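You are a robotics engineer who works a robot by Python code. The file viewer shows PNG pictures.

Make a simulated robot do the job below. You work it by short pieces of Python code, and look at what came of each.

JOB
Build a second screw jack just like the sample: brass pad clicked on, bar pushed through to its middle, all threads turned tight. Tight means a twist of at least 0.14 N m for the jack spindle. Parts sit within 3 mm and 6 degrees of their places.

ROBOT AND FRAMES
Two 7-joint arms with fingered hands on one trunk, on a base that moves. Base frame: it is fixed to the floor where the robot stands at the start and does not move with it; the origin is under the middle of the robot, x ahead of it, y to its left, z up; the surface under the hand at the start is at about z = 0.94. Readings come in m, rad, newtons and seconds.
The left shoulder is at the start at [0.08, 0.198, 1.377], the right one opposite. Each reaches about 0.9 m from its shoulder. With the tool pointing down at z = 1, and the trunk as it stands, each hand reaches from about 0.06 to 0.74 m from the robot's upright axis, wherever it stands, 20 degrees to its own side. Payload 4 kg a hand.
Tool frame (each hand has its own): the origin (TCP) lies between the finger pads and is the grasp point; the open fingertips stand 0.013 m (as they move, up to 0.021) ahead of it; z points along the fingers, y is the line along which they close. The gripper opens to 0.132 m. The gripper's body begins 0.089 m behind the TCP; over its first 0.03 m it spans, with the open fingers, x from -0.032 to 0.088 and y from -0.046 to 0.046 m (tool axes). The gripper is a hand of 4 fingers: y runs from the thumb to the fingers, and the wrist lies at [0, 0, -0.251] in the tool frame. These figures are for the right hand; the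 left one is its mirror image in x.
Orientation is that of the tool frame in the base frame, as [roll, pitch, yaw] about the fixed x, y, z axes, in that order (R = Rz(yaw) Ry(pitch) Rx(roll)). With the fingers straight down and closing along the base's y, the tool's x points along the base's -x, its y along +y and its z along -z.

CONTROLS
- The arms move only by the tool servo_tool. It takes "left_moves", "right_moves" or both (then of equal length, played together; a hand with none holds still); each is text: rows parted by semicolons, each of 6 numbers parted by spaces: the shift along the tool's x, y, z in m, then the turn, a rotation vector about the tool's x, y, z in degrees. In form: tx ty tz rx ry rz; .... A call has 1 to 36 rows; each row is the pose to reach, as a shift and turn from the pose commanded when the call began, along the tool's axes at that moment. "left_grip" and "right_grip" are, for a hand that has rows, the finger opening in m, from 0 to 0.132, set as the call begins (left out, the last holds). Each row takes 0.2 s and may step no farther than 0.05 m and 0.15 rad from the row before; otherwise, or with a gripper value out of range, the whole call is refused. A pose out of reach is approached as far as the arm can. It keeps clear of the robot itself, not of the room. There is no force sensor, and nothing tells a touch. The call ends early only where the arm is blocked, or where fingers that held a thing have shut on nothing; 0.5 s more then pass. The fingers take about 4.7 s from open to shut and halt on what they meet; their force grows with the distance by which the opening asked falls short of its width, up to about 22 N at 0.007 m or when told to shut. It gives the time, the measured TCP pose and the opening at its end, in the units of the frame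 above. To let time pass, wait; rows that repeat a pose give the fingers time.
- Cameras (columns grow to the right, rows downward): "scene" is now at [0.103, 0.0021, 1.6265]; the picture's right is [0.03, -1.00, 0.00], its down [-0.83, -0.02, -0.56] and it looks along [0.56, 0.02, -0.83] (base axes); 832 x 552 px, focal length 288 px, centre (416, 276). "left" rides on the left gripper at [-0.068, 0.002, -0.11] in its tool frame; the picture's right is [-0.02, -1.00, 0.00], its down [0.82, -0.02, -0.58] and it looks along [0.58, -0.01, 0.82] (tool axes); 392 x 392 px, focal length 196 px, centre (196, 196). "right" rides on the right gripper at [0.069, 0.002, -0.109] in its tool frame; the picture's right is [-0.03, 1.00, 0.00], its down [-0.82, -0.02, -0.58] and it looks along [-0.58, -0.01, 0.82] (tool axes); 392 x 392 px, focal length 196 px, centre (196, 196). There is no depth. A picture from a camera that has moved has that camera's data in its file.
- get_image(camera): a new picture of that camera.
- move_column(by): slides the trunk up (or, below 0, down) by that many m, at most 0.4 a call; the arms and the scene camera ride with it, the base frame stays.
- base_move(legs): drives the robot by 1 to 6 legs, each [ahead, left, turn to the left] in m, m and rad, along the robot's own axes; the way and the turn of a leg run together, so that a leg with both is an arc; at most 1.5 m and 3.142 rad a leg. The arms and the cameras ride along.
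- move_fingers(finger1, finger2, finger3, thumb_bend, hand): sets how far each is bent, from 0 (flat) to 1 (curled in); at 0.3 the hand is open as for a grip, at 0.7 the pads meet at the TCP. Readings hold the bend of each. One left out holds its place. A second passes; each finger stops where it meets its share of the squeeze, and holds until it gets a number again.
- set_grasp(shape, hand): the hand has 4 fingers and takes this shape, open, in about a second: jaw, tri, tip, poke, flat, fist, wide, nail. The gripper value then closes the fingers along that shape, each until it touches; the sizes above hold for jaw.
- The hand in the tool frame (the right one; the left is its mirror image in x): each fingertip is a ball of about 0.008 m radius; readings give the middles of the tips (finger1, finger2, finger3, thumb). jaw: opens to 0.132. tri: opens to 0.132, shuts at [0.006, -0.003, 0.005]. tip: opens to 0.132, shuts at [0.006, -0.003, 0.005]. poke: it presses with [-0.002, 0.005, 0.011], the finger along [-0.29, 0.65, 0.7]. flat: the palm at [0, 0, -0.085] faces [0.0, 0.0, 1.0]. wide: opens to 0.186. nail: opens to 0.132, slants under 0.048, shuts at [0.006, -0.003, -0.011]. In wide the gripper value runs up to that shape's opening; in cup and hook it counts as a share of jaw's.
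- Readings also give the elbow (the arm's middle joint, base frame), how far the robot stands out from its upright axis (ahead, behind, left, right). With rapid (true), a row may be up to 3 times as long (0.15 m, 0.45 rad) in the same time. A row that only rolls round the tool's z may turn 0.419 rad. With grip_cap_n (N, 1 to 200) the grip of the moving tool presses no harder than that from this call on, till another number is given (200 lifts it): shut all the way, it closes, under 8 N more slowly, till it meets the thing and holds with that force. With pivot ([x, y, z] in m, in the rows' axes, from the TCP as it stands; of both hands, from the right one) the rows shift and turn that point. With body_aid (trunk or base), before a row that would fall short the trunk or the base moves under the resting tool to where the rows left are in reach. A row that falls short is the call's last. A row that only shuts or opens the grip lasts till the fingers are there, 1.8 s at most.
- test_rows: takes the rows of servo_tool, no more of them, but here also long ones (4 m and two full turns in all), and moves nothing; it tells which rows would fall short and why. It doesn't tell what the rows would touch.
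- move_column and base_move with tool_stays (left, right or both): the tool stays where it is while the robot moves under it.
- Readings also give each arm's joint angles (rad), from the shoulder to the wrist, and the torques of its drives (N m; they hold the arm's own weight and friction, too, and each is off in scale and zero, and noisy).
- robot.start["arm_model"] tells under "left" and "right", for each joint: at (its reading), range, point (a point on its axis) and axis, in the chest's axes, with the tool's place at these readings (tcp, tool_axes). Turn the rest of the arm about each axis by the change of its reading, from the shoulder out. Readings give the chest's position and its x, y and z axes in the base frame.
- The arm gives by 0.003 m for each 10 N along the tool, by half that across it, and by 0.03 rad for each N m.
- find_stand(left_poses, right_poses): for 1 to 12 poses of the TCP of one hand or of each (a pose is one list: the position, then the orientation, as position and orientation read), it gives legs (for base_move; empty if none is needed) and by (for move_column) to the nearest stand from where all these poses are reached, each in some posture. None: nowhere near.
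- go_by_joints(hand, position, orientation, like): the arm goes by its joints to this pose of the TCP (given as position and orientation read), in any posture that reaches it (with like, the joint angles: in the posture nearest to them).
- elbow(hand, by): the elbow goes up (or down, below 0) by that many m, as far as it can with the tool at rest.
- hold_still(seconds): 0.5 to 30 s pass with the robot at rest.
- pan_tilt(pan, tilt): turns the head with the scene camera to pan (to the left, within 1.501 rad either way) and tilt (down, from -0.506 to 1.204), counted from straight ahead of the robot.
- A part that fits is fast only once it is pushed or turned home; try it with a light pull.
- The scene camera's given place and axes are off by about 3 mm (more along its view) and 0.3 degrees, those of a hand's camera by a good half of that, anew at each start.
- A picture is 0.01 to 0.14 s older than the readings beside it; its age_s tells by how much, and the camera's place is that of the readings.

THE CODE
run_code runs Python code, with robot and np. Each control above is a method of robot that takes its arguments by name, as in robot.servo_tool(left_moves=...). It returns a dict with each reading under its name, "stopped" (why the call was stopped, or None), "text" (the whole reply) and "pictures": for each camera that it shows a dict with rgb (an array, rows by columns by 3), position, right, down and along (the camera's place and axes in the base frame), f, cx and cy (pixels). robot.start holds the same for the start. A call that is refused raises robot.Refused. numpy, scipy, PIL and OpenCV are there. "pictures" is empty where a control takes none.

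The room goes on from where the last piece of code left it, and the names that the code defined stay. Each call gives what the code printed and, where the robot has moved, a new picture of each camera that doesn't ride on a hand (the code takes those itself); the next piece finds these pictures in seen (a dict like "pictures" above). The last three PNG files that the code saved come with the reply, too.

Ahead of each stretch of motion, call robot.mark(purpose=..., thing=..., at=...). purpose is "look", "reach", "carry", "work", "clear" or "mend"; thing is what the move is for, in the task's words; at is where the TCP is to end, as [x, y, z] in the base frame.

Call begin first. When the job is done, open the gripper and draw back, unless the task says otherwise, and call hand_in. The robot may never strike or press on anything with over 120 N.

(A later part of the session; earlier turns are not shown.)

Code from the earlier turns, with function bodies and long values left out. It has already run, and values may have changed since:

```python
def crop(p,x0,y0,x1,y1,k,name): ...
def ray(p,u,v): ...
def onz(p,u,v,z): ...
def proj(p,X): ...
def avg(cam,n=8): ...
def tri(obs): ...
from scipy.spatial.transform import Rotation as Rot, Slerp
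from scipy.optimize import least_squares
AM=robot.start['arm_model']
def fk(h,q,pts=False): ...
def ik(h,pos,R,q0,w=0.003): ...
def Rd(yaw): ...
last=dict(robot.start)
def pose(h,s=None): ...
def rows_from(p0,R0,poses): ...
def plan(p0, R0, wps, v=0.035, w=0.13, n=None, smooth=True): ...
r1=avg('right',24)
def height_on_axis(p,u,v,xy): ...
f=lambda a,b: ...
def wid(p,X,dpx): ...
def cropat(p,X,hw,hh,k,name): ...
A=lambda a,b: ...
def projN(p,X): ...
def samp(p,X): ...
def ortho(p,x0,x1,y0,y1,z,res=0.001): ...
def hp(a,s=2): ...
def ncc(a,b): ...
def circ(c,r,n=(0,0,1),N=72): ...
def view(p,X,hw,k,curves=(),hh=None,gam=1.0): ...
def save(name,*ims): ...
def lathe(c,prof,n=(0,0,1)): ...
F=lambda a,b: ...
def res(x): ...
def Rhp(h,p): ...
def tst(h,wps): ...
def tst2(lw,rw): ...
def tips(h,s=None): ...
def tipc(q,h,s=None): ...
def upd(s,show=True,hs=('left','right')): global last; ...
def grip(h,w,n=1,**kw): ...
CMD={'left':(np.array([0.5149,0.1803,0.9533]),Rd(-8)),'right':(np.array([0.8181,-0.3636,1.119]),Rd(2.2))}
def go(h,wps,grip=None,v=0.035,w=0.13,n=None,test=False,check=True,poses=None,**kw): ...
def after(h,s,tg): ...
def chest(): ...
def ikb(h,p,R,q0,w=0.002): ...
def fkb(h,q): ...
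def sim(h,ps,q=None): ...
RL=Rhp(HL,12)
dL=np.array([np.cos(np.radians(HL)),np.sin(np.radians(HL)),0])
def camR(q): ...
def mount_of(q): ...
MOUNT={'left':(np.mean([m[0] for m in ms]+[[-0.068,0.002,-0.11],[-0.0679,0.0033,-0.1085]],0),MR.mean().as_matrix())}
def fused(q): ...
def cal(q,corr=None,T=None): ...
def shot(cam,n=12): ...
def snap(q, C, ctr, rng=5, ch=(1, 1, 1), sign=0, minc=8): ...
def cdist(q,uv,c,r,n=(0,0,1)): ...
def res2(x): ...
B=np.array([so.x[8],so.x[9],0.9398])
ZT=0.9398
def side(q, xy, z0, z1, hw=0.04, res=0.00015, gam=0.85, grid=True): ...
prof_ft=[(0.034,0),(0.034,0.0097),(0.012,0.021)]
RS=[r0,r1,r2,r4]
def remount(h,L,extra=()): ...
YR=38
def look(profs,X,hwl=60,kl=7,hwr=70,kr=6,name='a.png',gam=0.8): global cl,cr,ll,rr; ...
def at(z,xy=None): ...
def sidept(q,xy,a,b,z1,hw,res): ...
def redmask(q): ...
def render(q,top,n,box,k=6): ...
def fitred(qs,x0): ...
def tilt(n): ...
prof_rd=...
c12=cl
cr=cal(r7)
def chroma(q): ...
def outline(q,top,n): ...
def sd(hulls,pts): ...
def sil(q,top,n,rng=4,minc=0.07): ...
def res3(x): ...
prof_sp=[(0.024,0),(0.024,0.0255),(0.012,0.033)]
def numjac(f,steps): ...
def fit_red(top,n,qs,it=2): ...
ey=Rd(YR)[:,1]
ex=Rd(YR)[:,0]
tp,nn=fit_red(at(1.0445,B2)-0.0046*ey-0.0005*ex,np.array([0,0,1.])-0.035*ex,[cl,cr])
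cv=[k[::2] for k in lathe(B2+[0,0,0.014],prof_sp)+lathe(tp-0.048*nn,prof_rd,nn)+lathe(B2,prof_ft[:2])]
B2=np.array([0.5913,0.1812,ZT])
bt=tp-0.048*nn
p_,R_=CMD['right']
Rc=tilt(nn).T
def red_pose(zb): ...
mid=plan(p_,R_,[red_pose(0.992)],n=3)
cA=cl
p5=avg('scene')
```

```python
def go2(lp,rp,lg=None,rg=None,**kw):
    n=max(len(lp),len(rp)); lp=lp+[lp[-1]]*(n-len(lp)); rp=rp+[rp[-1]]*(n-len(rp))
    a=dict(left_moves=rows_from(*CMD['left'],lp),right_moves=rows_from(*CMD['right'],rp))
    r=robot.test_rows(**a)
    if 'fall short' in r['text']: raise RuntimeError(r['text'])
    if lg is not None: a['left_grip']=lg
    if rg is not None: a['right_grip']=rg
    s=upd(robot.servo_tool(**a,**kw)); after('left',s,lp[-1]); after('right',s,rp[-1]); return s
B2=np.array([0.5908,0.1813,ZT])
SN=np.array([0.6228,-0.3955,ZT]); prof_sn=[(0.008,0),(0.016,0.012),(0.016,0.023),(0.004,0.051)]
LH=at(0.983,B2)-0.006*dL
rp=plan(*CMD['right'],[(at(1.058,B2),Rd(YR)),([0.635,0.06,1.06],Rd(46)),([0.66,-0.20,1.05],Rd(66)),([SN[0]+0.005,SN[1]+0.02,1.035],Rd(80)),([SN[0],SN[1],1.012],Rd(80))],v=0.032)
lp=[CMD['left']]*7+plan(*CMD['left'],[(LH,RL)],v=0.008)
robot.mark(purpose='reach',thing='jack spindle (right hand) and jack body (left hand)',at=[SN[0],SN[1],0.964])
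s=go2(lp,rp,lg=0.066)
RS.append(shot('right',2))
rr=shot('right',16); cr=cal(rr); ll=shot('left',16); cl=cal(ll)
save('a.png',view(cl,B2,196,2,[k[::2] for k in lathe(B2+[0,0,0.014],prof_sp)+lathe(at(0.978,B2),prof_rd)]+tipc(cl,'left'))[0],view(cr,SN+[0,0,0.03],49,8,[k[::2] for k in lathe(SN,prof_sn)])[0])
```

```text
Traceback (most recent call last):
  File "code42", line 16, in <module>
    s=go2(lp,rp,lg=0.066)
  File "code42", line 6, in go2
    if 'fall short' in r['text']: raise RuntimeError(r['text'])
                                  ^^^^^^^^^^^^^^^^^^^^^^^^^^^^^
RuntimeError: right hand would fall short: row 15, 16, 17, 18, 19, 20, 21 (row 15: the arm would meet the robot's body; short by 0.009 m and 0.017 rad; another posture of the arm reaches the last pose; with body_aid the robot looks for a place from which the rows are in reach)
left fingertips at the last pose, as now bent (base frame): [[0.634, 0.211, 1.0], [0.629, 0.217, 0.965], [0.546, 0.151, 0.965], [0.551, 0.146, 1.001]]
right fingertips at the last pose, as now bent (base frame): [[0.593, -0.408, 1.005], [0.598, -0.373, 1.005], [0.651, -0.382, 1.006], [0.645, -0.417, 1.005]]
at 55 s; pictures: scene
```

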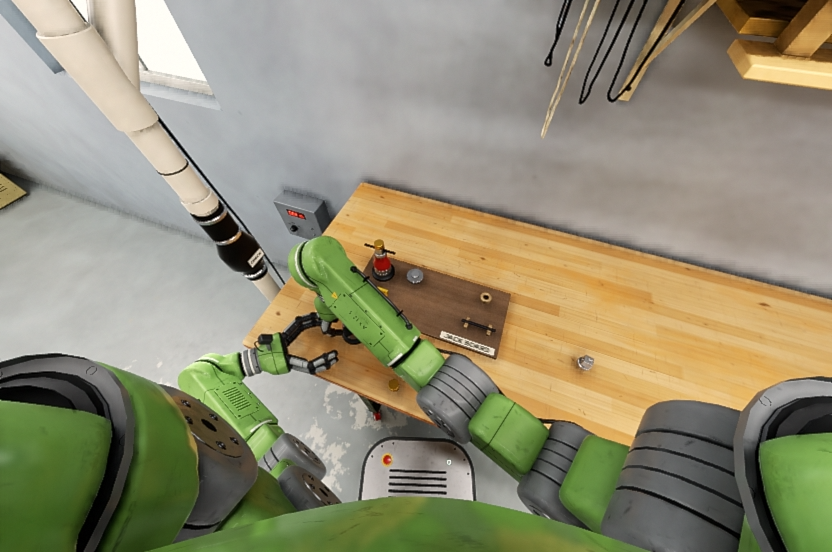

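```python
cands={
'a':[(at(1.058,B2),Rd(YR)),([0.66,0.06,1.05],Rd(46)),([0.75,-0.15,1.02],Rd(62)),([0.73,-0.36,1.01],Rd(76)),([0.68,-0.41,1.01],Rd(80)),([SN[0],SN[1],1.008],Rd(80))],
'b':[(at(1.058,B2),Rd(YR)),([0.65,0.06,1.05],Rd(46)),([0.70,-0.15,1.02],Rd(62)),([0.68,-0.34,1.01],Rd(76)),([SN[0],SN[1],1.008],Rd(80))],
'c':[(at(1.058,B2),Rd(YR)),([0.65,0.06,1.07],Rd(46)),([0.72,-0.15,1.065],Rd(62)),([0.70,-0.36,1.05],Rd(76)),([SN[0],SN[1],1.008],Rd(80))]}
for k,w_ in cands.items():
    pp=plan(*CMD['right'],w_,v=0.032)+[([SN[0],SN[1],z],Rd(80)) for z in (0.99,0.964)]
    print(k,len(pp),tst('right',pp))
sim('right',plan(*CMD['right'],cands['c'],v=0.032)+[([SN[0],SN[1],z],Rd(80)) for z in (0.99,0.964)]);
```

```text
a 27 right hand would fall short: row 25 (row 25: the arm would meet the robot's body; short by 0.015 m and 0.0 rad; another posture of the arm reaches the last pose; with body_aid the robot looks for a place from which the rows are in reach)
b 24 right hand would fall short: row 21 (row 21: the arm would meet the robot's body; short by 0.008 m and 0.0 rad; another posture of the arm reaches the last pose; with body_aid the robot looks for a place from which the rows are in reach)
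c 25 right hand would fall short: row 23 (row 23: the arm would meet the robot's body; short by 0.007 m and 0.0 rad; another posture of the arm reaches the last pose; with body_aid the robot looks for a place from which the rows are in reach)
[0.591 0.18  1.039] [-0.87  0.15  0.99  0.84  2.12  2.52  0.94] e0.000 j3 [ 0.095 -0.179 -0.166] j4 [ 0.203 -0.052 -0.205]
[0.598 0.167 1.054] [-0.83  0.13  1.08  0.76  2.08  2.6   0.84] e0.000 j3 [ 0.093 -0.182 -0.166] j4 [ 0.208 -0.056 -0.191]
[0.61  0.142 1.062] [-0.78  0.05  1.19  0.75  2.05  2.63  0.73] e0.000 j3 [ 0.085 -0.191 -0.168] j4 [ 0.206 -0.072 -0.188]
[0.624 0.114 1.065] [-0.72 -0.03  1.28  0.75  2.04  2.65  0.63] e0.000 j3 [ 0.075 -0.201 -0.168] j4 [ 0.203 -0.089 -0.187]
[0.637 0.085 1.067] [-0.66 -0.11  1.36  0.74  2.03  2.65  0.52] e0.000 j3 [ 0.064 -0.209 -0.167] j4 [ 0.2   -0.104 -0.185]
[0.65  0.057 1.069] [-0.59 -0.18  1.43  0.74  2.03  2.65  0.42] e0.000 j3 [ 0.054 -0.214 -0.165] j4 [ 0.196 -0.119 -0.183]
[0.661 0.027 1.069] [-0.52 -0.25  1.5   0.75  2.04  2.65  0.32] e0.000 j3 [ 0.042 -0.218 -0.162] j4 [ 0.19  -0.134 -0.182]
[ 0.671 -0.003  1.068] [-0.45 -0.32  1.55  0.76  2.05  2.63  0.22] e0.000 j3 [ 0.031 -0.22  -0.159] j4 [ 0.185 -0.147 -0.181]
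[ 0.681 -0.034  1.068] [-0.37 -0.38  1.59  0.76  2.07  2.61  0.12] e0.000 j3 [ 0.021 -0.22  -0.156] j4 [ 0.18  -0.158 -0.18 ]
[ 0.691 -0.064  1.067] [-0.29 -0.42  1.63  0.76  2.08  2.6   0.02] e0.000 j3 [ 0.013 -0.217 -0.153] j4 [ 0.176 -0.168 -0.178]
[ 0.701 -0.094  1.066] [-0.21 -0.45  1.66  0.75  2.1   2.57 -0.09] e0.000 j3 [ 0.008 -0.213 -0.151] j4 [ 0.174 -0.177 -0.176]
[ 0.711 -0.124  1.066] [-0.13 -0.46  1.66  0.76  2.1   2.57 -0.21] e0.000 j3 [ 0.006 -0.207 -0.151] j4 [ 0.174 -0.185 -0.177]
[ 0.717 -0.155  1.064] [-0.05 -0.47  1.66  0.77  2.1   2.57 -0.33] e0.000 j3 [ 0.003 -0.202 -0.15 ] j4 [ 0.172 -0.192 -0.179]
[ 0.717 -0.186  1.062] [ 0.02 -0.5   1.66  0.81  2.09  2.58 -0.45] e0.000 j3 [-0.002 -0.195 -0.147] j4 [ 0.166 -0.2   -0.182]
[ 0.714 -0.217  1.06 ] [ 0.11 -0.54  1.66  0.85  2.09  2.59 -0.57] e0.000 j3 [-0.007 -0.188 -0.144] j4 [ 0.159 -0.206 -0.184]
[ 0.711 -0.249  1.058] [ 0.19 -0.56  1.66  0.87  2.09  2.58 -0.69] e0.000 j3 [-0.009 -0.181 -0.142] j4 [ 0.154 -0.212 -0.186]
[ 0.708 -0.281  1.056] [ 0.28 -0.57  1.66  0.87  2.1   2.57 -0.8 ] e0.000 j3 [-0.008 -0.173 -0.141] j4 [ 0.151 -0.218 -0.187]
[ 0.705 -0.312  1.053] [ 0.36 -0.56  1.66  0.86  2.12  2.55 -0.91] e0.000 j3 [-0.005 -0.166 -0.142] j4 [ 0.15  -0.224 -0.187]
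[ 0.699 -0.341  1.05 ] [ 0.44 -0.57  1.66  0.85  2.14  2.53 -1.  ] e0.000 j3 [-0.003 -0.159 -0.142] j4 [ 0.147 -0.23  -0.187]
[ 0.685 -0.363  1.042] [ 0.51 -0.61  1.66  0.88  2.17  2.49 -1.07] e0.000 j3 [-0.005 -0.151 -0.137] j4 [ 0.137 -0.23  -0.19 ]
[ 0.662 -0.378  1.029] [ 0.57 -0.7   1.65  0.95  2.2   2.45 -1.12] e0.000 j3 [-0.013 -0.139 -0.128] j4 [ 0.12  -0.224 -0.196]
[ 0.639 -0.388  1.017] [ 0.62 -0.79  1.64  1.02  2.23  2.4  -1.17] e0.000 j3 [-0.018 -0.128 -0.118] j4 [ 0.104 -0.216 -0.201]
[ 0.623 -0.396  1.008] [ 0.67 -0.84  1.63  1.07  2.26  2.37 -1.2 ] e0.000 j3 [-0.02  -0.12  -0.112] j4 [ 0.094 -0.209 -0.204]
[ 0.623 -0.396  0.99 ] [ 0.67 -0.82  1.57  1.08  2.29  2.31 -1.16] e0.000 j3 [-0.018 -0.121 -0.114] j4 [ 0.093 -0.209 -0.213]
[ 0.623 -0.396  0.964] [ 0.67 -0.79  1.48  1.08  2.35  2.23 -1.11] e0.000 j3 [-0.015 -0.124 -0.118] j4 [ 0.091 -0.207 -0.224]
at 55 s; pictures: scene
```

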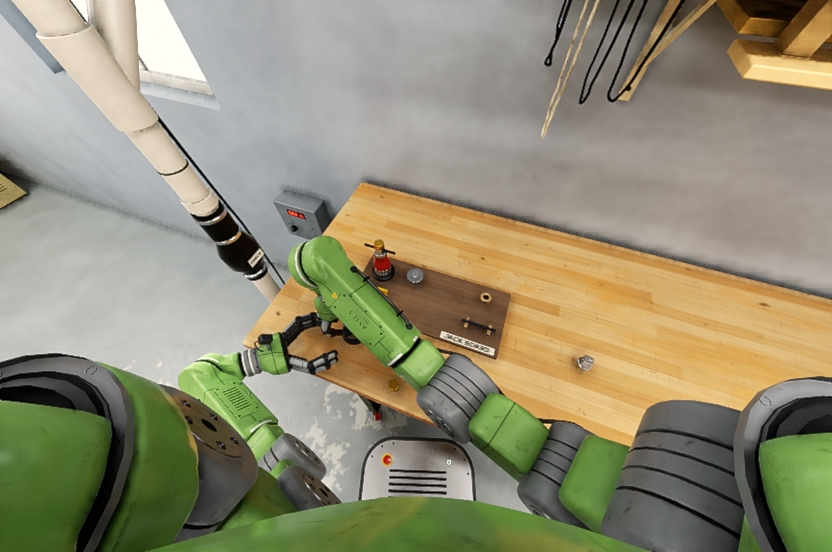

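```python
cands={
'd':[(at(1.058,B2),Rd(YR)),([0.63,0.04,1.06],Rd(46)),([0.65,-0.14,1.05],Rd(62)),([0.66,-0.30,1.01],Rd(76)),([SN[0]+0.005,SN[1]+0.035,1.005],Rd(80))],
'e':[(at(1.058,B2),Rd(YR)),([0.64,0.06,1.05],Rd(46)),([0.68,-0.15,1.02],Rd(62)),([0.655,-0.29,1.005],Rd(76)),([SN[0]+0.008,SN[1]+0.045,0.995],Rd(80))]}
for k,w_ in cands.items():
    pp=plan(*CMD['right'],w_,v=0.032)
    print(k,len(pp),tst('right',pp+[([SN[0],SN[1],z],Rd(80)) for z in (0.985,0.964)]))
    print(k,len(pp),tst('right',pp+[([SN[0]-0.015,SN[1],z],Rd(80)) for z in (0.985,0.964)]))
```

```text
d 20 right hand would fall short: row 15 (row 15: the arm would meet the robot's body; short by 0.006 m and 0.017 rad; another posture of the arm reaches the last pose; with body_aid the robot looks for a place from which the rows are in reach)
d 20 right hand would fall short: row 15 (row 15: the arm would meet the robot's body; short by 0.006 m and 0.017 rad; another posture of the arm reaches the last pose; with body_aid the robot looks for a place from which the rows are in reach)
e 20 right hand would fall short: row 16 (row 16: the arm would meet the robot's body; short by 0.024 m and 0.035 rad; another posture of the arm reaches the last pose; with body_aid the robot looks for a place from which the rows are in reach)
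e 20 right hand would fall short: row 16 (row 16: the arm would meet the robot's body; short by 0.024 m and 0.035 rad; another posture of the arm reaches the last pose; with body_aid the robot looks for a place from which the rows are in reach)
at 55 s; pictures: scene
```

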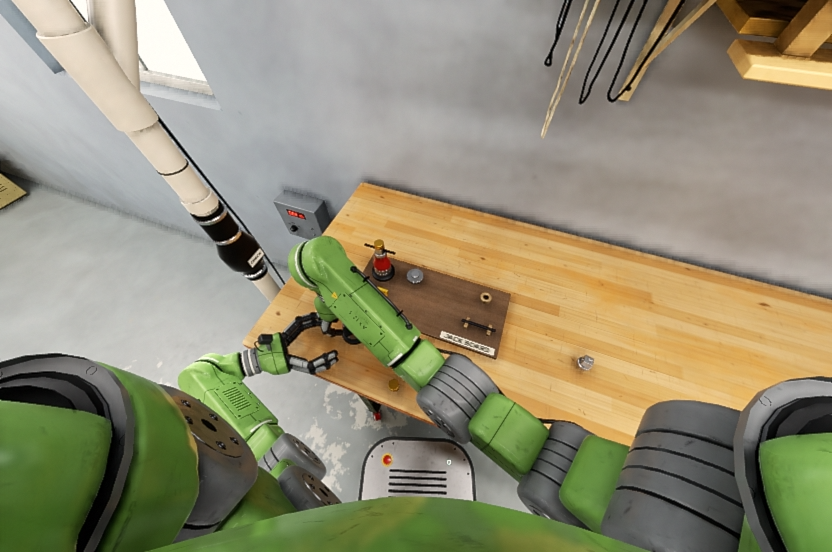

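```python
rp=plan(*CMD['right'],[(at(1.058,B2),Rd(YR)),([0.66,0.06,1.06],Rd(55)),([0.735,-0.15,1.04],Rd(88)),([0.725,-0.32,1.02],Rd(115)),([0.695,-0.395,1.012],Rd(125))],v=0.034)
lp=[CMD['left']]*7+plan(*CMD['left'],[(LH,RL)],v=0.008)
robot.mark(purpose='reach',thing='jack spindle (right hand) and jack body (left hand)',at=[SN[0],SN[1],0.964])
s=go2(lp,rp,lg=0.066)
RS.append(shot('right',2)); print(last['right_elbow'])
rr=shot('right',16); cr=cal(rr); ll=shot('left',16); cl=cal(ll); cS1=cr
save('a.png',view(cl,B2,196,2,[k[::2] for k in lathe(B2+[0,0,0.014],prof_sp)+lathe(at(0.978,B2),prof_rd)]+tipc(cl,'left'))[0],view(cr,SN+[0,0,0.03],49,8,[k[::2] for k in lathe(SN,prof_sn)])[0])
save('b.png',side(cl,B2,0.90,1.06,0.06,0.00015))
```

```text
t 59.9 stopped None chest [0.2263, -0.067, 1.4053]
left [0.5866, 0.1858, 0.9832] [-3.131, 1.363, 2.243] w 0.0656 q [0.78, -0.55, 0.817, 1.175, 2.171, -2.316, 0.66] tau [-1.96, 4.65, 8.95, 6.17, 0.98, 0.68, -0.19]
right [0.6944, -0.3944, 1.0093] [-3.139, -0.005, -0.959] w 0.0352 q [0.578, -0.506, 1.525, 0.862, 2.236, 2.395, -1.915] tau [-0.54, 5.96, 14.94, 6.24, -0.01, -0.02, 0.0]
left meas-cmd mm/deg [-0.51 -0.23  0.2  -0.15  0.04 -0.08]
right meas-cmd mm/deg [-0.6   0.6  -2.7  -0.15 -0.29  0.05]
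[0.4123, -0.2769, 1.2014]
origin 0 0 k 2
origin 208 149 k 8
at 60 s; pictures: scene, a.png, b.png
```

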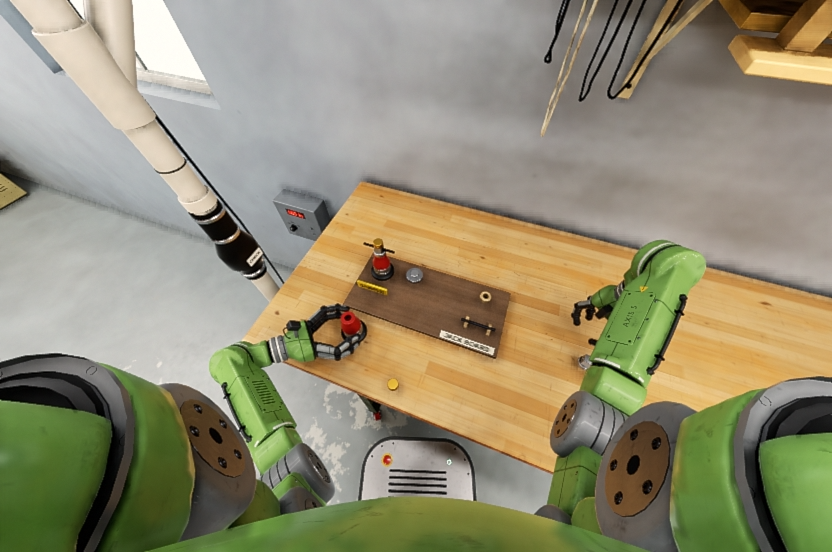

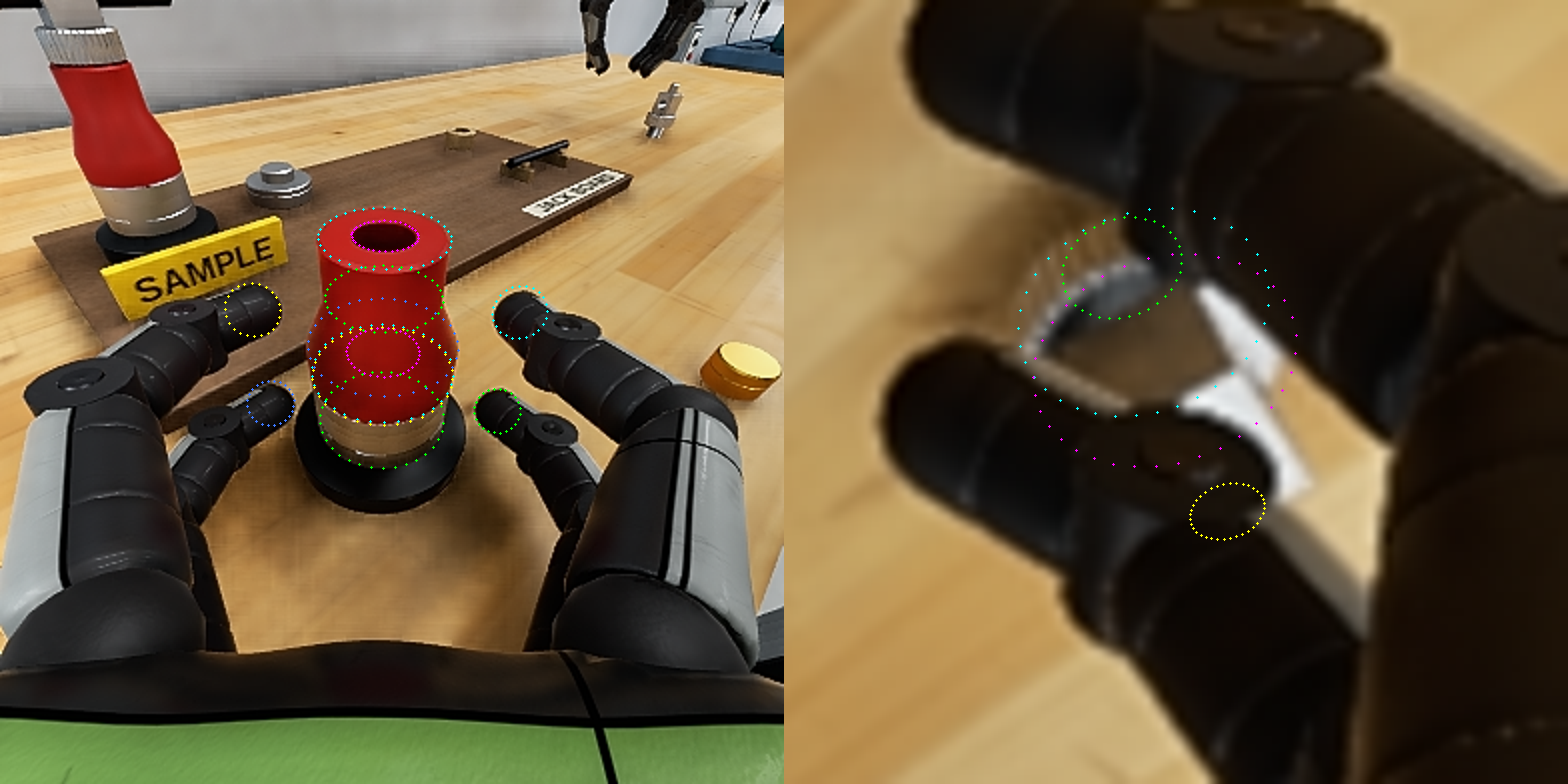

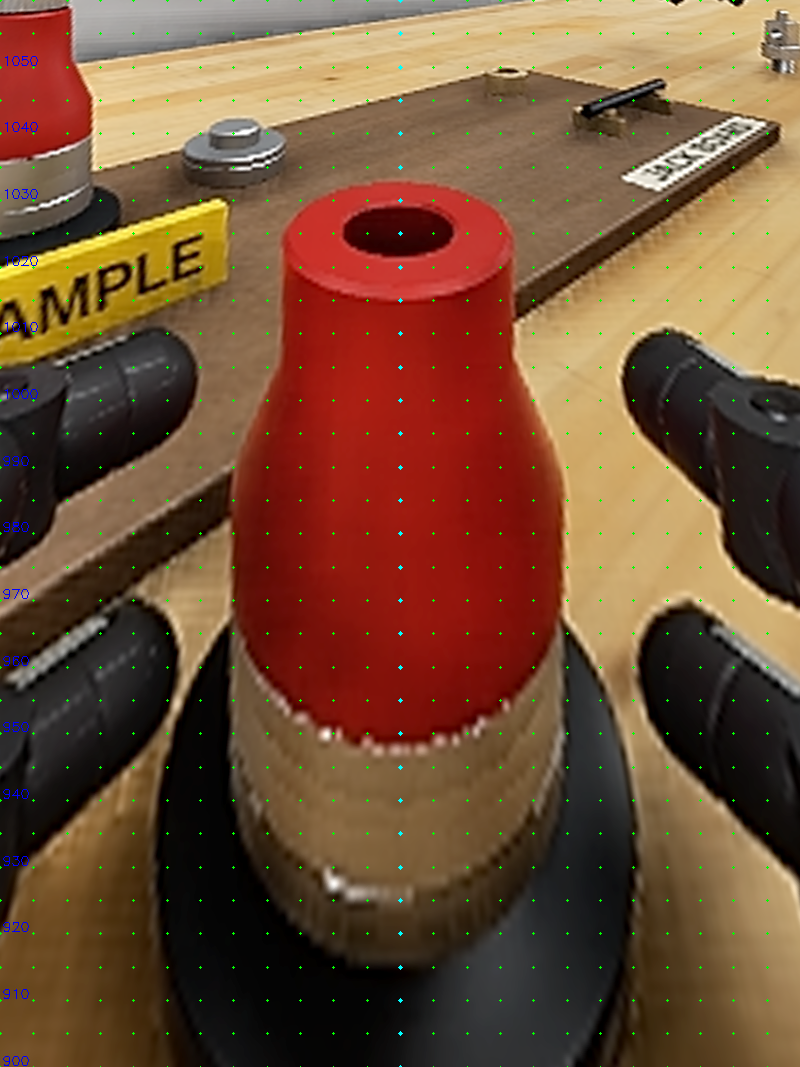

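```python
cH0=cl
s=upd(robot.elbow(hand='right',by=-0.04),hs=('right',)); print(last['right_elbow'])
pm,Rm=pose('right'); print((pm-CMD['right'][0])*1000)
CMD['right']=(0.5*(pm+CMD['right'][0]),CMD['right'][1])
rp=plan(*CMD['right'],[([SN[0]+0.015,SN[1],1.011],Rd(125)),([SN[0],SN[1],1.005],Rd(125))],v=0.014)
s=go2([CMD['left']],rp,lg=0.032,grip_cap_n=200)
print(last['left_fingertips'])
rr=shot('right',16); cr=cal(rr); ll=shot('left',16); cl=cal(ll); RS.append(rr)
save('a.png',view(cl,B2+[0,0,0.04],98,4,[k[::2] for k in lathe(B2+[0,0,0.014],prof_sp)+lathe(at(0.978,B2),prof_rd)]+tipc(cl,'left'))[0],view(cr,SN+[0,0,0.03],49,8,[k[::2] for k in lathe(SN,prof_sn)])[0])
save('b.png',side(cl,SN,0.925,1.02,0.04,0.00012),side(cH0,SN,0.925,1.02,0.04,0.00012))
```

```text
t 60.6 stopped None chest [0.2264, -0.067, 1.4053]
right [0.6946, -0.3948, 1.0094] [-3.141, -0.003, -0.959] w 0.0352 q [0.578, -0.492, 1.497, 0.888, 2.218, 2.419, -1.934] tau [-0.3, 6.12, 14.94, 5.83, -0.09, -0.06, 0.03]
[0.413, -0.2779, 1.1994]
[-0.4  0.2 -2.6]
!! stopped in row 7 (right hand): the arm was blocked; the commanded pose is now the measured one
t 62.8 stopped stopped in row 7 (right hand): the arm was blocked; the commanded pose is now the measured one chest [0.226, -0.0671, 1.4054]
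left [0.5873, 0.1855, 0.9833] [-3.138, 1.362, 2.236] w 0.0406 q [0.777, -0.548, 0.817, 1.175, 2.168, -2.311, 0.658] tau [-1.92, 4.21, 8.16, 5.87, 0.51, 0.38, -0.23]
right [0.6413, -0.3948, 1.0104] [-3.131, -0.008, -0.958] w 0.0352 q [0.637, -0.75, 1.583, 1.072, 2.217, 2.424, -1.998] tau [3.5, 2.51, 14.96, 5.79, -0.09, 0.05, 0.0]
CMD reset
CMD reset
[[-0.0177, 0.025, 0.0039], [0.0183, 0.0292, 0.0042], [0.018, -0.0268, 0.0043], [-0.0187, -0.0248, 0.0034]]
origin 93 86 k 4
origin 164 123 k 8
at 63 s; pictures: scene, a.png, b.png
```

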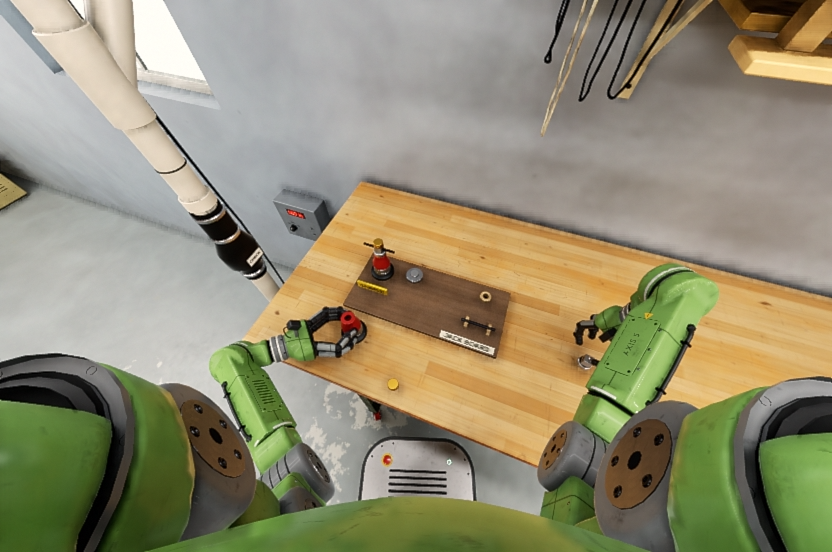

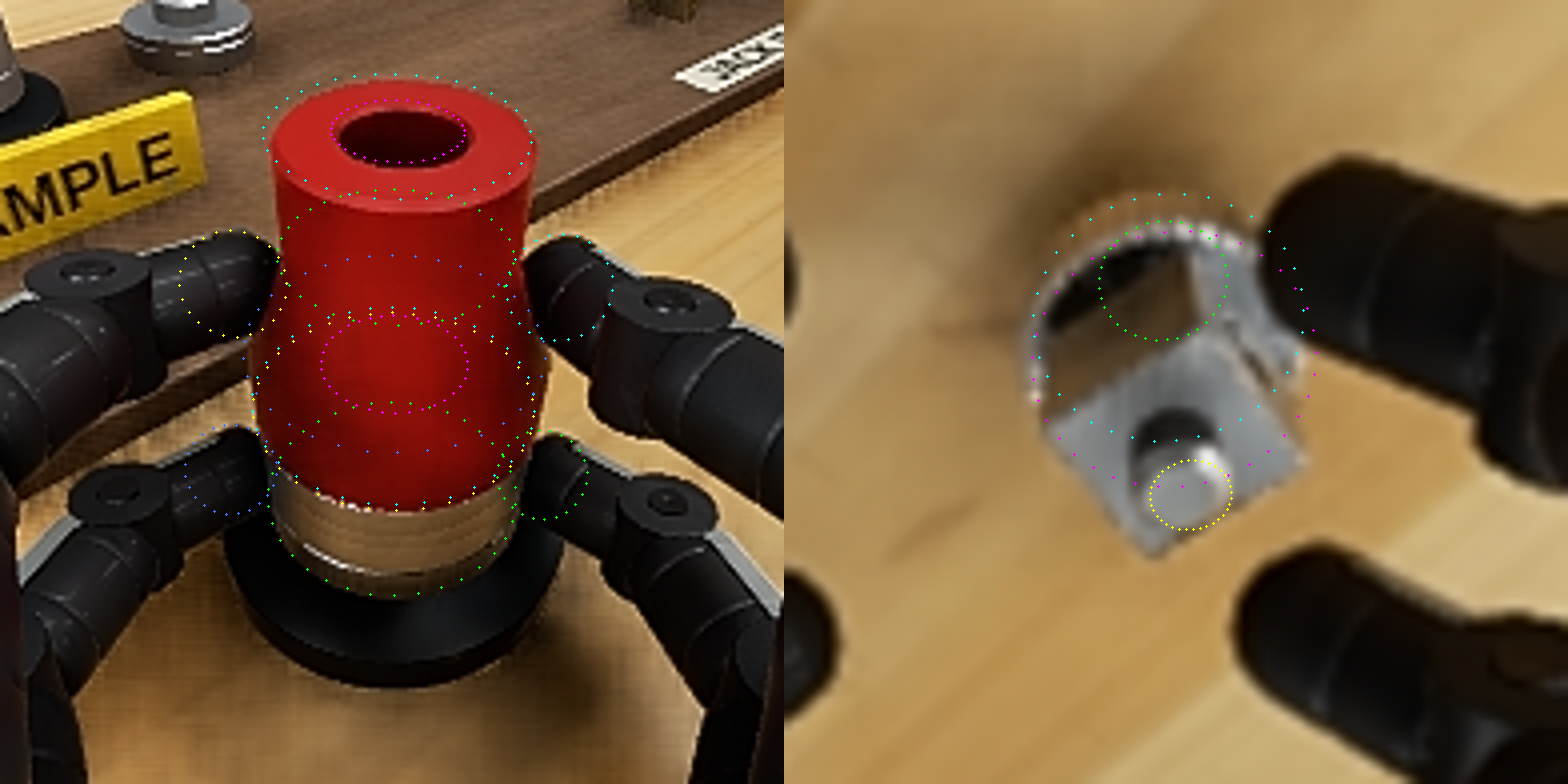

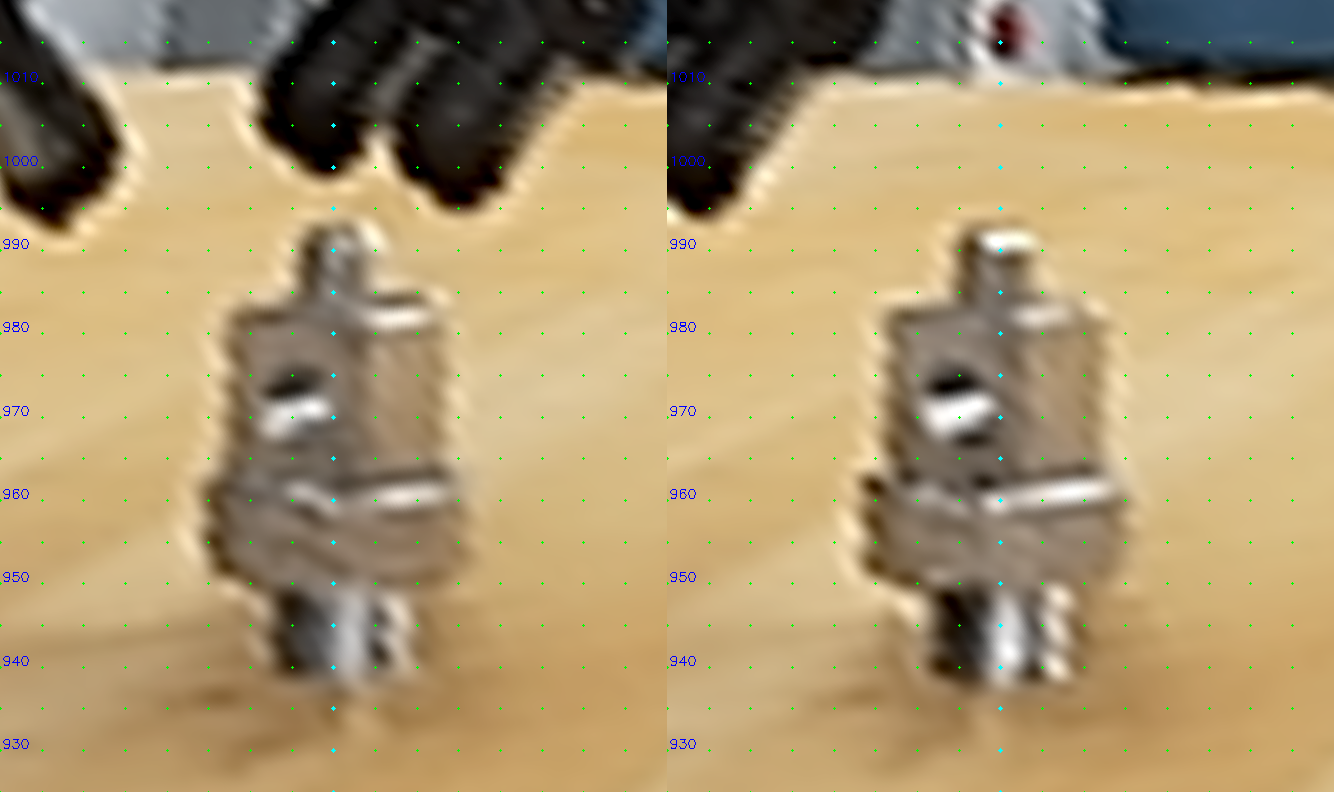

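```python
cS2=cr
qn=np.array(last['right_joint angles']); print(fk('right',qn,True)[2][2:4].round(3), fkb('right',qn)[0].round(4))
def ik_q6(h,p,R,q0,q6):
    c,Rc=chest(); pos=Rc.T@(np.array(p)-c); Rr=Rc.T@R; rg=np.array(AM[h]['range'])
    def f(q):
        a,b=fk(h,q); return np.r_[a-pos,0.3*Rot.from_matrix(b@Rr.T).as_rotvec(),0.05*(q[5]-q6)]
    r=least_squares(f,np.clip(q0,rg[:,0]+1e-3,rg[:,1]-1e-3),bounds=(rg[:,0],rg[:,1])); return r.x,np.linalg.norm(r.fun[:6])
for z in (1.01,0.964):
  for q6 in (2.4,2.55,2.7,2.8):
    q,e=ik_q6('right',[SN[0],SN[1],z],Rd(125),qn,q6); print(z,q.round(2),round(e,4),fk('right',q,True)[2][2].round(3))
qt,e=ik_q6('right',[SN[0],SN[1],1.01],Rd(125),qn,2.78)
for t in np.linspace(0,1,6): print(fkb('right',qn+(qt-qn)*t)[0].round(4),fk('right',qn+(qt-qn)*t,True)[2][2].round(3))
```

```text
[[-0.013 -0.129 -0.123]
 [ 0.106 -0.218 -0.209]] [ 0.6416 -0.396   1.0111]
1.01 [ 0.66 -0.85  1.65  1.08  2.23  2.4  -2.  ] 0.0 [-0.021 -0.12  -0.11 ]
1.01 [ 0.66 -0.75  1.48  1.23  2.12  2.55 -2.11] 0.0 [-0.012 -0.127 -0.123]
1.01 [ 0.66 -0.66  1.33  1.34  1.99  2.7  -2.24] 0.0 [-0.003 -0.134 -0.132]
1.01 [ 0.66 -0.61  1.25  1.41  1.9   2.8  -2.33] 0.0 [ 0.003 -0.139 -0.138]
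0.964 [ 0.66 -0.68  1.29  1.28  2.23  2.4  -2.  ] 0.0 [-0.005 -0.133 -0.13 ]
0.964 [ 0.66 -0.57  1.08  1.44  2.12  2.55 -2.11] 0.0 [ 0.008 -0.142 -0.142]
0.964 [ 0.66 -0.46  0.89  1.58  1.99  2.7  -2.24] 0.0 [ 0.02  -0.152 -0.151]
0.964 [ 0.66 -0.39  0.78  1.66  1.9   2.8  -2.33] 0.0 [ 0.028 -0.158 -0.155]
[ 0.6416 -0.396   1.0111] [-0.013 -0.129 -0.123]
[ 0.6365 -0.3967  1.0105] [-0.01  -0.131 -0.126]
[ 0.6321 -0.3969  1.0101] [-0.007 -0.133 -0.129]
[ 0.6282 -0.3967  1.0099] [-0.004 -0.134 -0.131]
[ 0.6251 -0.3962  1.0099] [-0.001 -0.136 -0.134]
[ 0.6228 -0.3955  1.01  ] [ 0.002 -0.138 -0.137]
at 63 s; pictures: none, as the robot has not moved
```

```python
SN=np.array([0.6235,-0.3955,ZT])
qt,e=ik_q6('right',[SN[0],SN[1],1.004],Rd(125),qn,2.78)
robot.mark(purpose='reach',thing='jack spindle',at=[SN[0],SN[1],0.964])
s=upd(robot.go_by_joints(hand='right',position=[SN[0],SN[1],1.004],orientation=list(Rot.from_matrix(Rd(125)).as_euler('xyz')),like=[float(v) for v in qt]))
after('right',s,(np.array([SN[0],SN[1],1.004]),Rd(125)))
def box(c,yaw,z0,z1,hw=0.01,N=10):
    Rz=Rot.from_euler('z',yaw,degrees=True).as_matrix(); cs=np.array([[1,1,0],[-1,1,0],[-1,-1,0],[1,-1,0],[1,1,0]])*hw@Rz.T+np.array([c[0],c[1],0])
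    return [np.vstack([np.linspace(a,b,N) for a,b in zip(cs[:-1],cs[1:])])+[0,0,z] for z in (z0,z1)]
rr=shot('right',16); cr=cal(rr); RS.append(rr)
save('a.png',view(cr,SN+[0,0,0.03],49,10,[k[::2] for k in lathe(SN,prof_sn)]+box(SN,0,0.963,0.983))[0])
```

```text
!! stopped (right hand): the arm was blocked; the commanded pose is now the measured one
t 63.4 stopped stopped (right hand): the arm was blocked; the commanded pose is now the measured one chest [0.2259, -0.067, 1.4053]
left [0.5873, 0.1855, 0.9833] [-3.138, 1.363, 2.234] w 0.0406 q [0.775, -0.548, 0.817, 1.175, 2.168, -2.309, 0.658] tau [-1.45, 4.08, 8.02, 6.05, 0.56, 0.35, -0.19]
right [0.6411, -0.3948, 1.0102] [-3.131, -0.008, -0.958] w 0.0352 q [0.637, -0.75, 1.585, 1.07, 2.217, 2.426, -1.998] tau [2.38, 2.82, 15.49, 6.28, -0.04, 0.0, 0.0]
CMD reset
origin 163 123 k 10
at 63 s; pictures: scene, a.png
```

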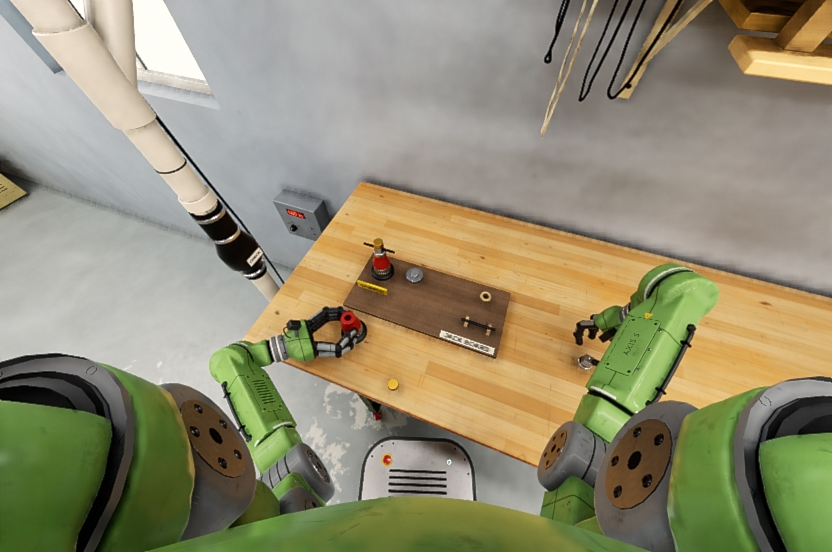

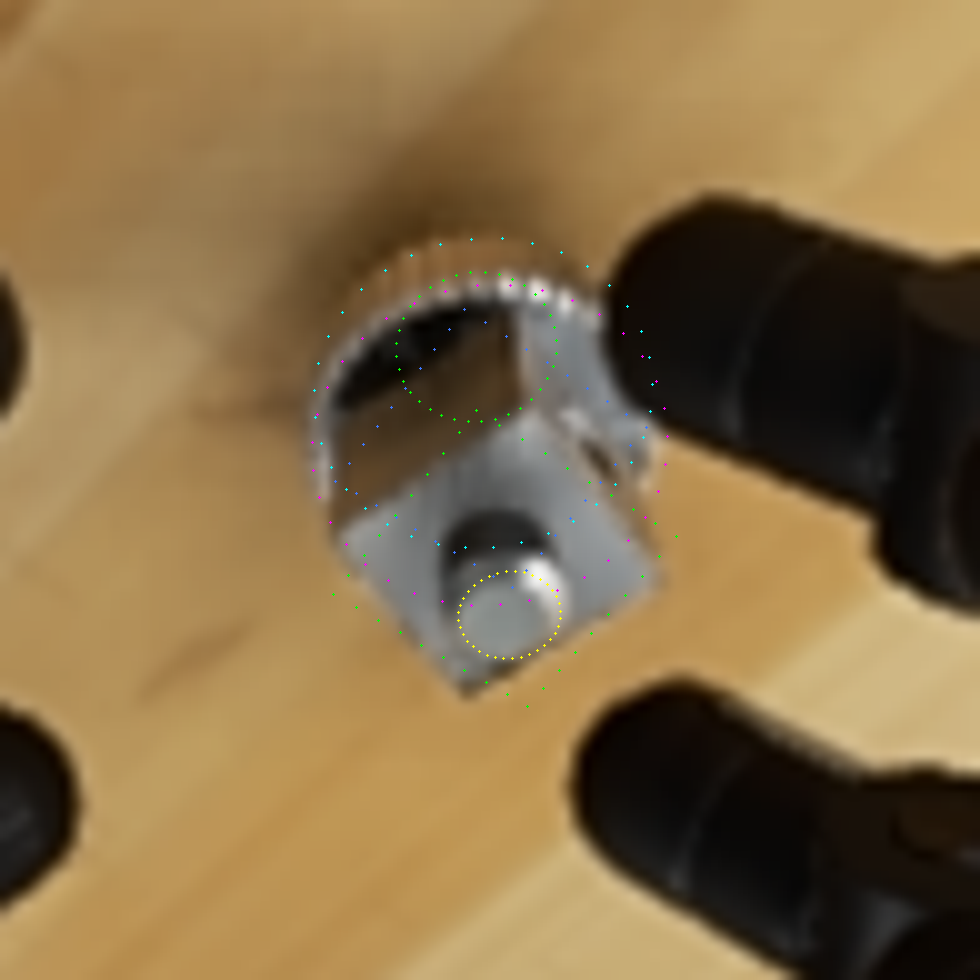

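```python
robot.mark(purpose='mend',thing='right arm off the trunk, on the way to the jack spindle',at=[0.672,-0.39,1.008])
s=go('right',[([0.672,-0.390,1.008],Rd(125))],v=0.012,check=False)
print(fk('right',np.array(last['right_joint angles']),True)[2][2].round(3))
```

```text
t 64.8 stopped None chest [0.2243, -0.0663, 1.402]
right [0.6725, -0.3903, 1.0086] [3.135, 0.001, -0.959] w 0.0352 q [0.583, -0.586, 1.522, 0.976, 2.178, 2.466, -1.976] tau [-0.42, 5.31, 14.27, 6.14, -0.07, 0.01, -0.01]
right meas-cmd mm/deg [ 0.5  -0.3   0.6  -0.17  0.34  0.05]
[ 0.001 -0.146 -0.14 ]
at 65 s; pictures: scene
```

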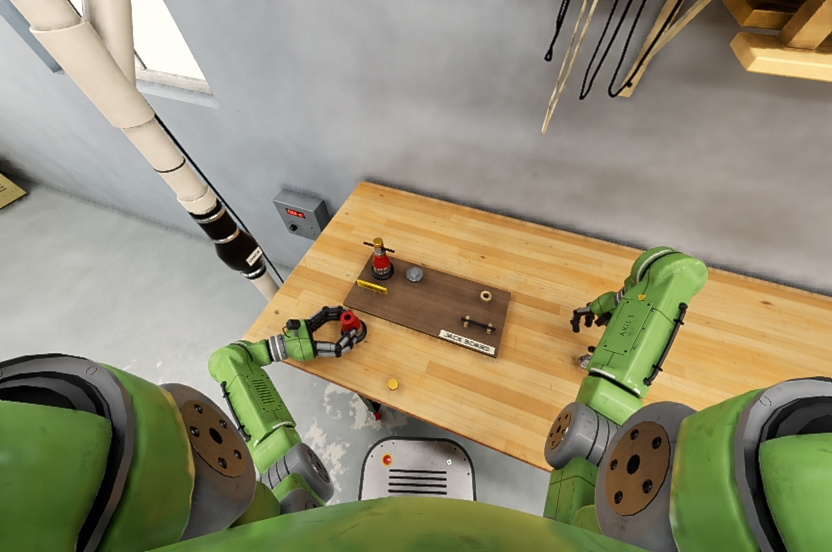

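```python
robot.mark(purpose='reach',thing='jack spindle',at=[SN[0],SN[1],0.964])
print(last['trunk travel left (down, up)'])
s=upd(robot.move_column(by=min(0.024,last['trunk travel left (down, up)'][1]-0.001),tool_stays='both'))
qn=np.array(last['right_joint angles'])
qt,e=ik_q6('right',[SN[0],SN[1],1.008],Rd(125),qn,2.8)
pth=[(fkb('right',qn+(qt-qn)*t)[0],fk('right',qn+(qt-qn)*t,True)[2][2]) for t in np.linspace(0,1,6)]
for a,b in pth: print(a.round(4),b.round(3))
print(qt.round(2))
```

```text
[-0.815, 0.025]
t 65.8 stopped None chest [0.2262, -0.0647, 1.4226]
left [0.5874, 0.1855, 0.9834] [-3.129, 1.363, 2.243] w 0.0406 q [0.775, -0.552, 0.859, 1.07, 2.133, -2.281, 0.574] tau [-1.76, 4.69, 8.37, 5.98, 0.8, 0.64, -0.21]
right [0.6728, -0.3887, 1.0077] [3.135, -0.001, -0.959] w 0.0352 q [0.583, -0.574, 1.457, 0.993, 2.229, 2.398, -1.925] tau [-0.37, 5.18, 14.09, 6.71, 0.03, -0.08, 0.05]
[ 0.6719 -0.3887  1.0089] [ 0.003 -0.147 -0.141]
[ 0.6615 -0.392   1.008 ] [ 0.005 -0.147 -0.142]
[ 0.6513 -0.3943  1.0074] [ 0.007 -0.147 -0.143]
[ 0.6415 -0.3955  1.0072] [ 0.009 -0.146 -0.144]
[ 0.6322 -0.3959  1.0074] [ 0.011 -0.146 -0.145]
[ 0.6235 -0.3955  1.008 ] [ 0.013 -0.146 -0.145]
[ 0.66 -0.52  1.07  1.5   1.9   2.8  -2.34]
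at 66 s; pictures: scene
```

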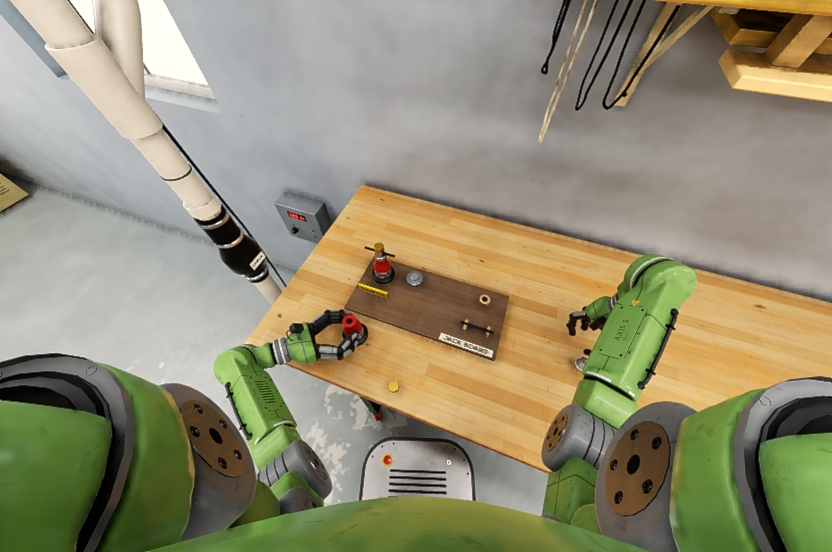

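```python
s=upd(robot.go_by_joints(hand='right',position=[SN[0],SN[1],1.008],orientation=list(Rot.from_matrix(Rd(125)).as_euler('xyz')),like=[float(v) for v in qt]))
after('right',s,(np.array([SN[0],SN[1],1.008]),Rd(125)))
rr=shot('right',16); RS.append(rr); remount('right',RS,[[0.069,0.002,-0.109]]); cr=cal(rr); ll=shot('left',12); cl=cal(ll)
save('a.png',view(cr,SN+[0,0,0.03],49,10,[k[::2] for k in lathe(SN,prof_sn)]+box(SN,-15,0.963,0.983))[0],side(cl,SN,0.925,1.03,0.04,0.00012))
print(last['right_fingertips'],MOUNT['right'][0])
```

```text
!! stopped (right hand): the arm was blocked; the commanded pose is now the measured one
t 67.5 stopped stopped (right hand): the arm was blocked; the commanded pose is now the measured one chest [0.2248, -0.0657, 1.4183]
left [0.5874, 0.1855, 0.9833] [-3.138, 1.363, 2.238] w 0.0406 q [0.775, -0.557, 0.866, 1.077, 2.135, -2.283, 0.583] tau [-1.33, 4.28, 8.53, 5.5, 0.69, 0.38, -0.08]
right [0.6314, -0.3964, 1.0083] [3.139, -0.004, -0.953] w 0.0352 q [0.649, -0.747, 1.508, 1.131, 2.213, 2.419, -2.014] tau [1.09, 3.02, 15.18, 6.2, -0.14, 0.06, -0.08]
CMD reset
[[ 0.0688  0.0012 -0.1082]
 [ 0.0666  0.0007 -0.1086]
 [ 0.0679  0.0021 -0.111 ]
 [ 0.0678  0.0008 -0.1086]
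 [ 0.0686  0.0004 -0.1089]
 [ 0.0686  0.002  -0.1094]
 [ 0.0687  0.0014 -0.1093]
 [ 0.0683  0.0033 -0.1088]
 [ 0.0694  0.0019 -0.1093]
 [ 0.0695  0.0019 -0.1093]
 [ 0.069   0.0022 -0.1101]]
origin 152 119 k 10
[[0.0179, 0.0264, 0.0062], [-0.0181, 0.0258, 0.0061], [-0.0184, -0.0266, 0.0045], [0.0179, -0.0261, 0.0049]] [ 0.06851806  0.00165575 -0.10919635]
at 68 s; pictures: scene, a.png
```

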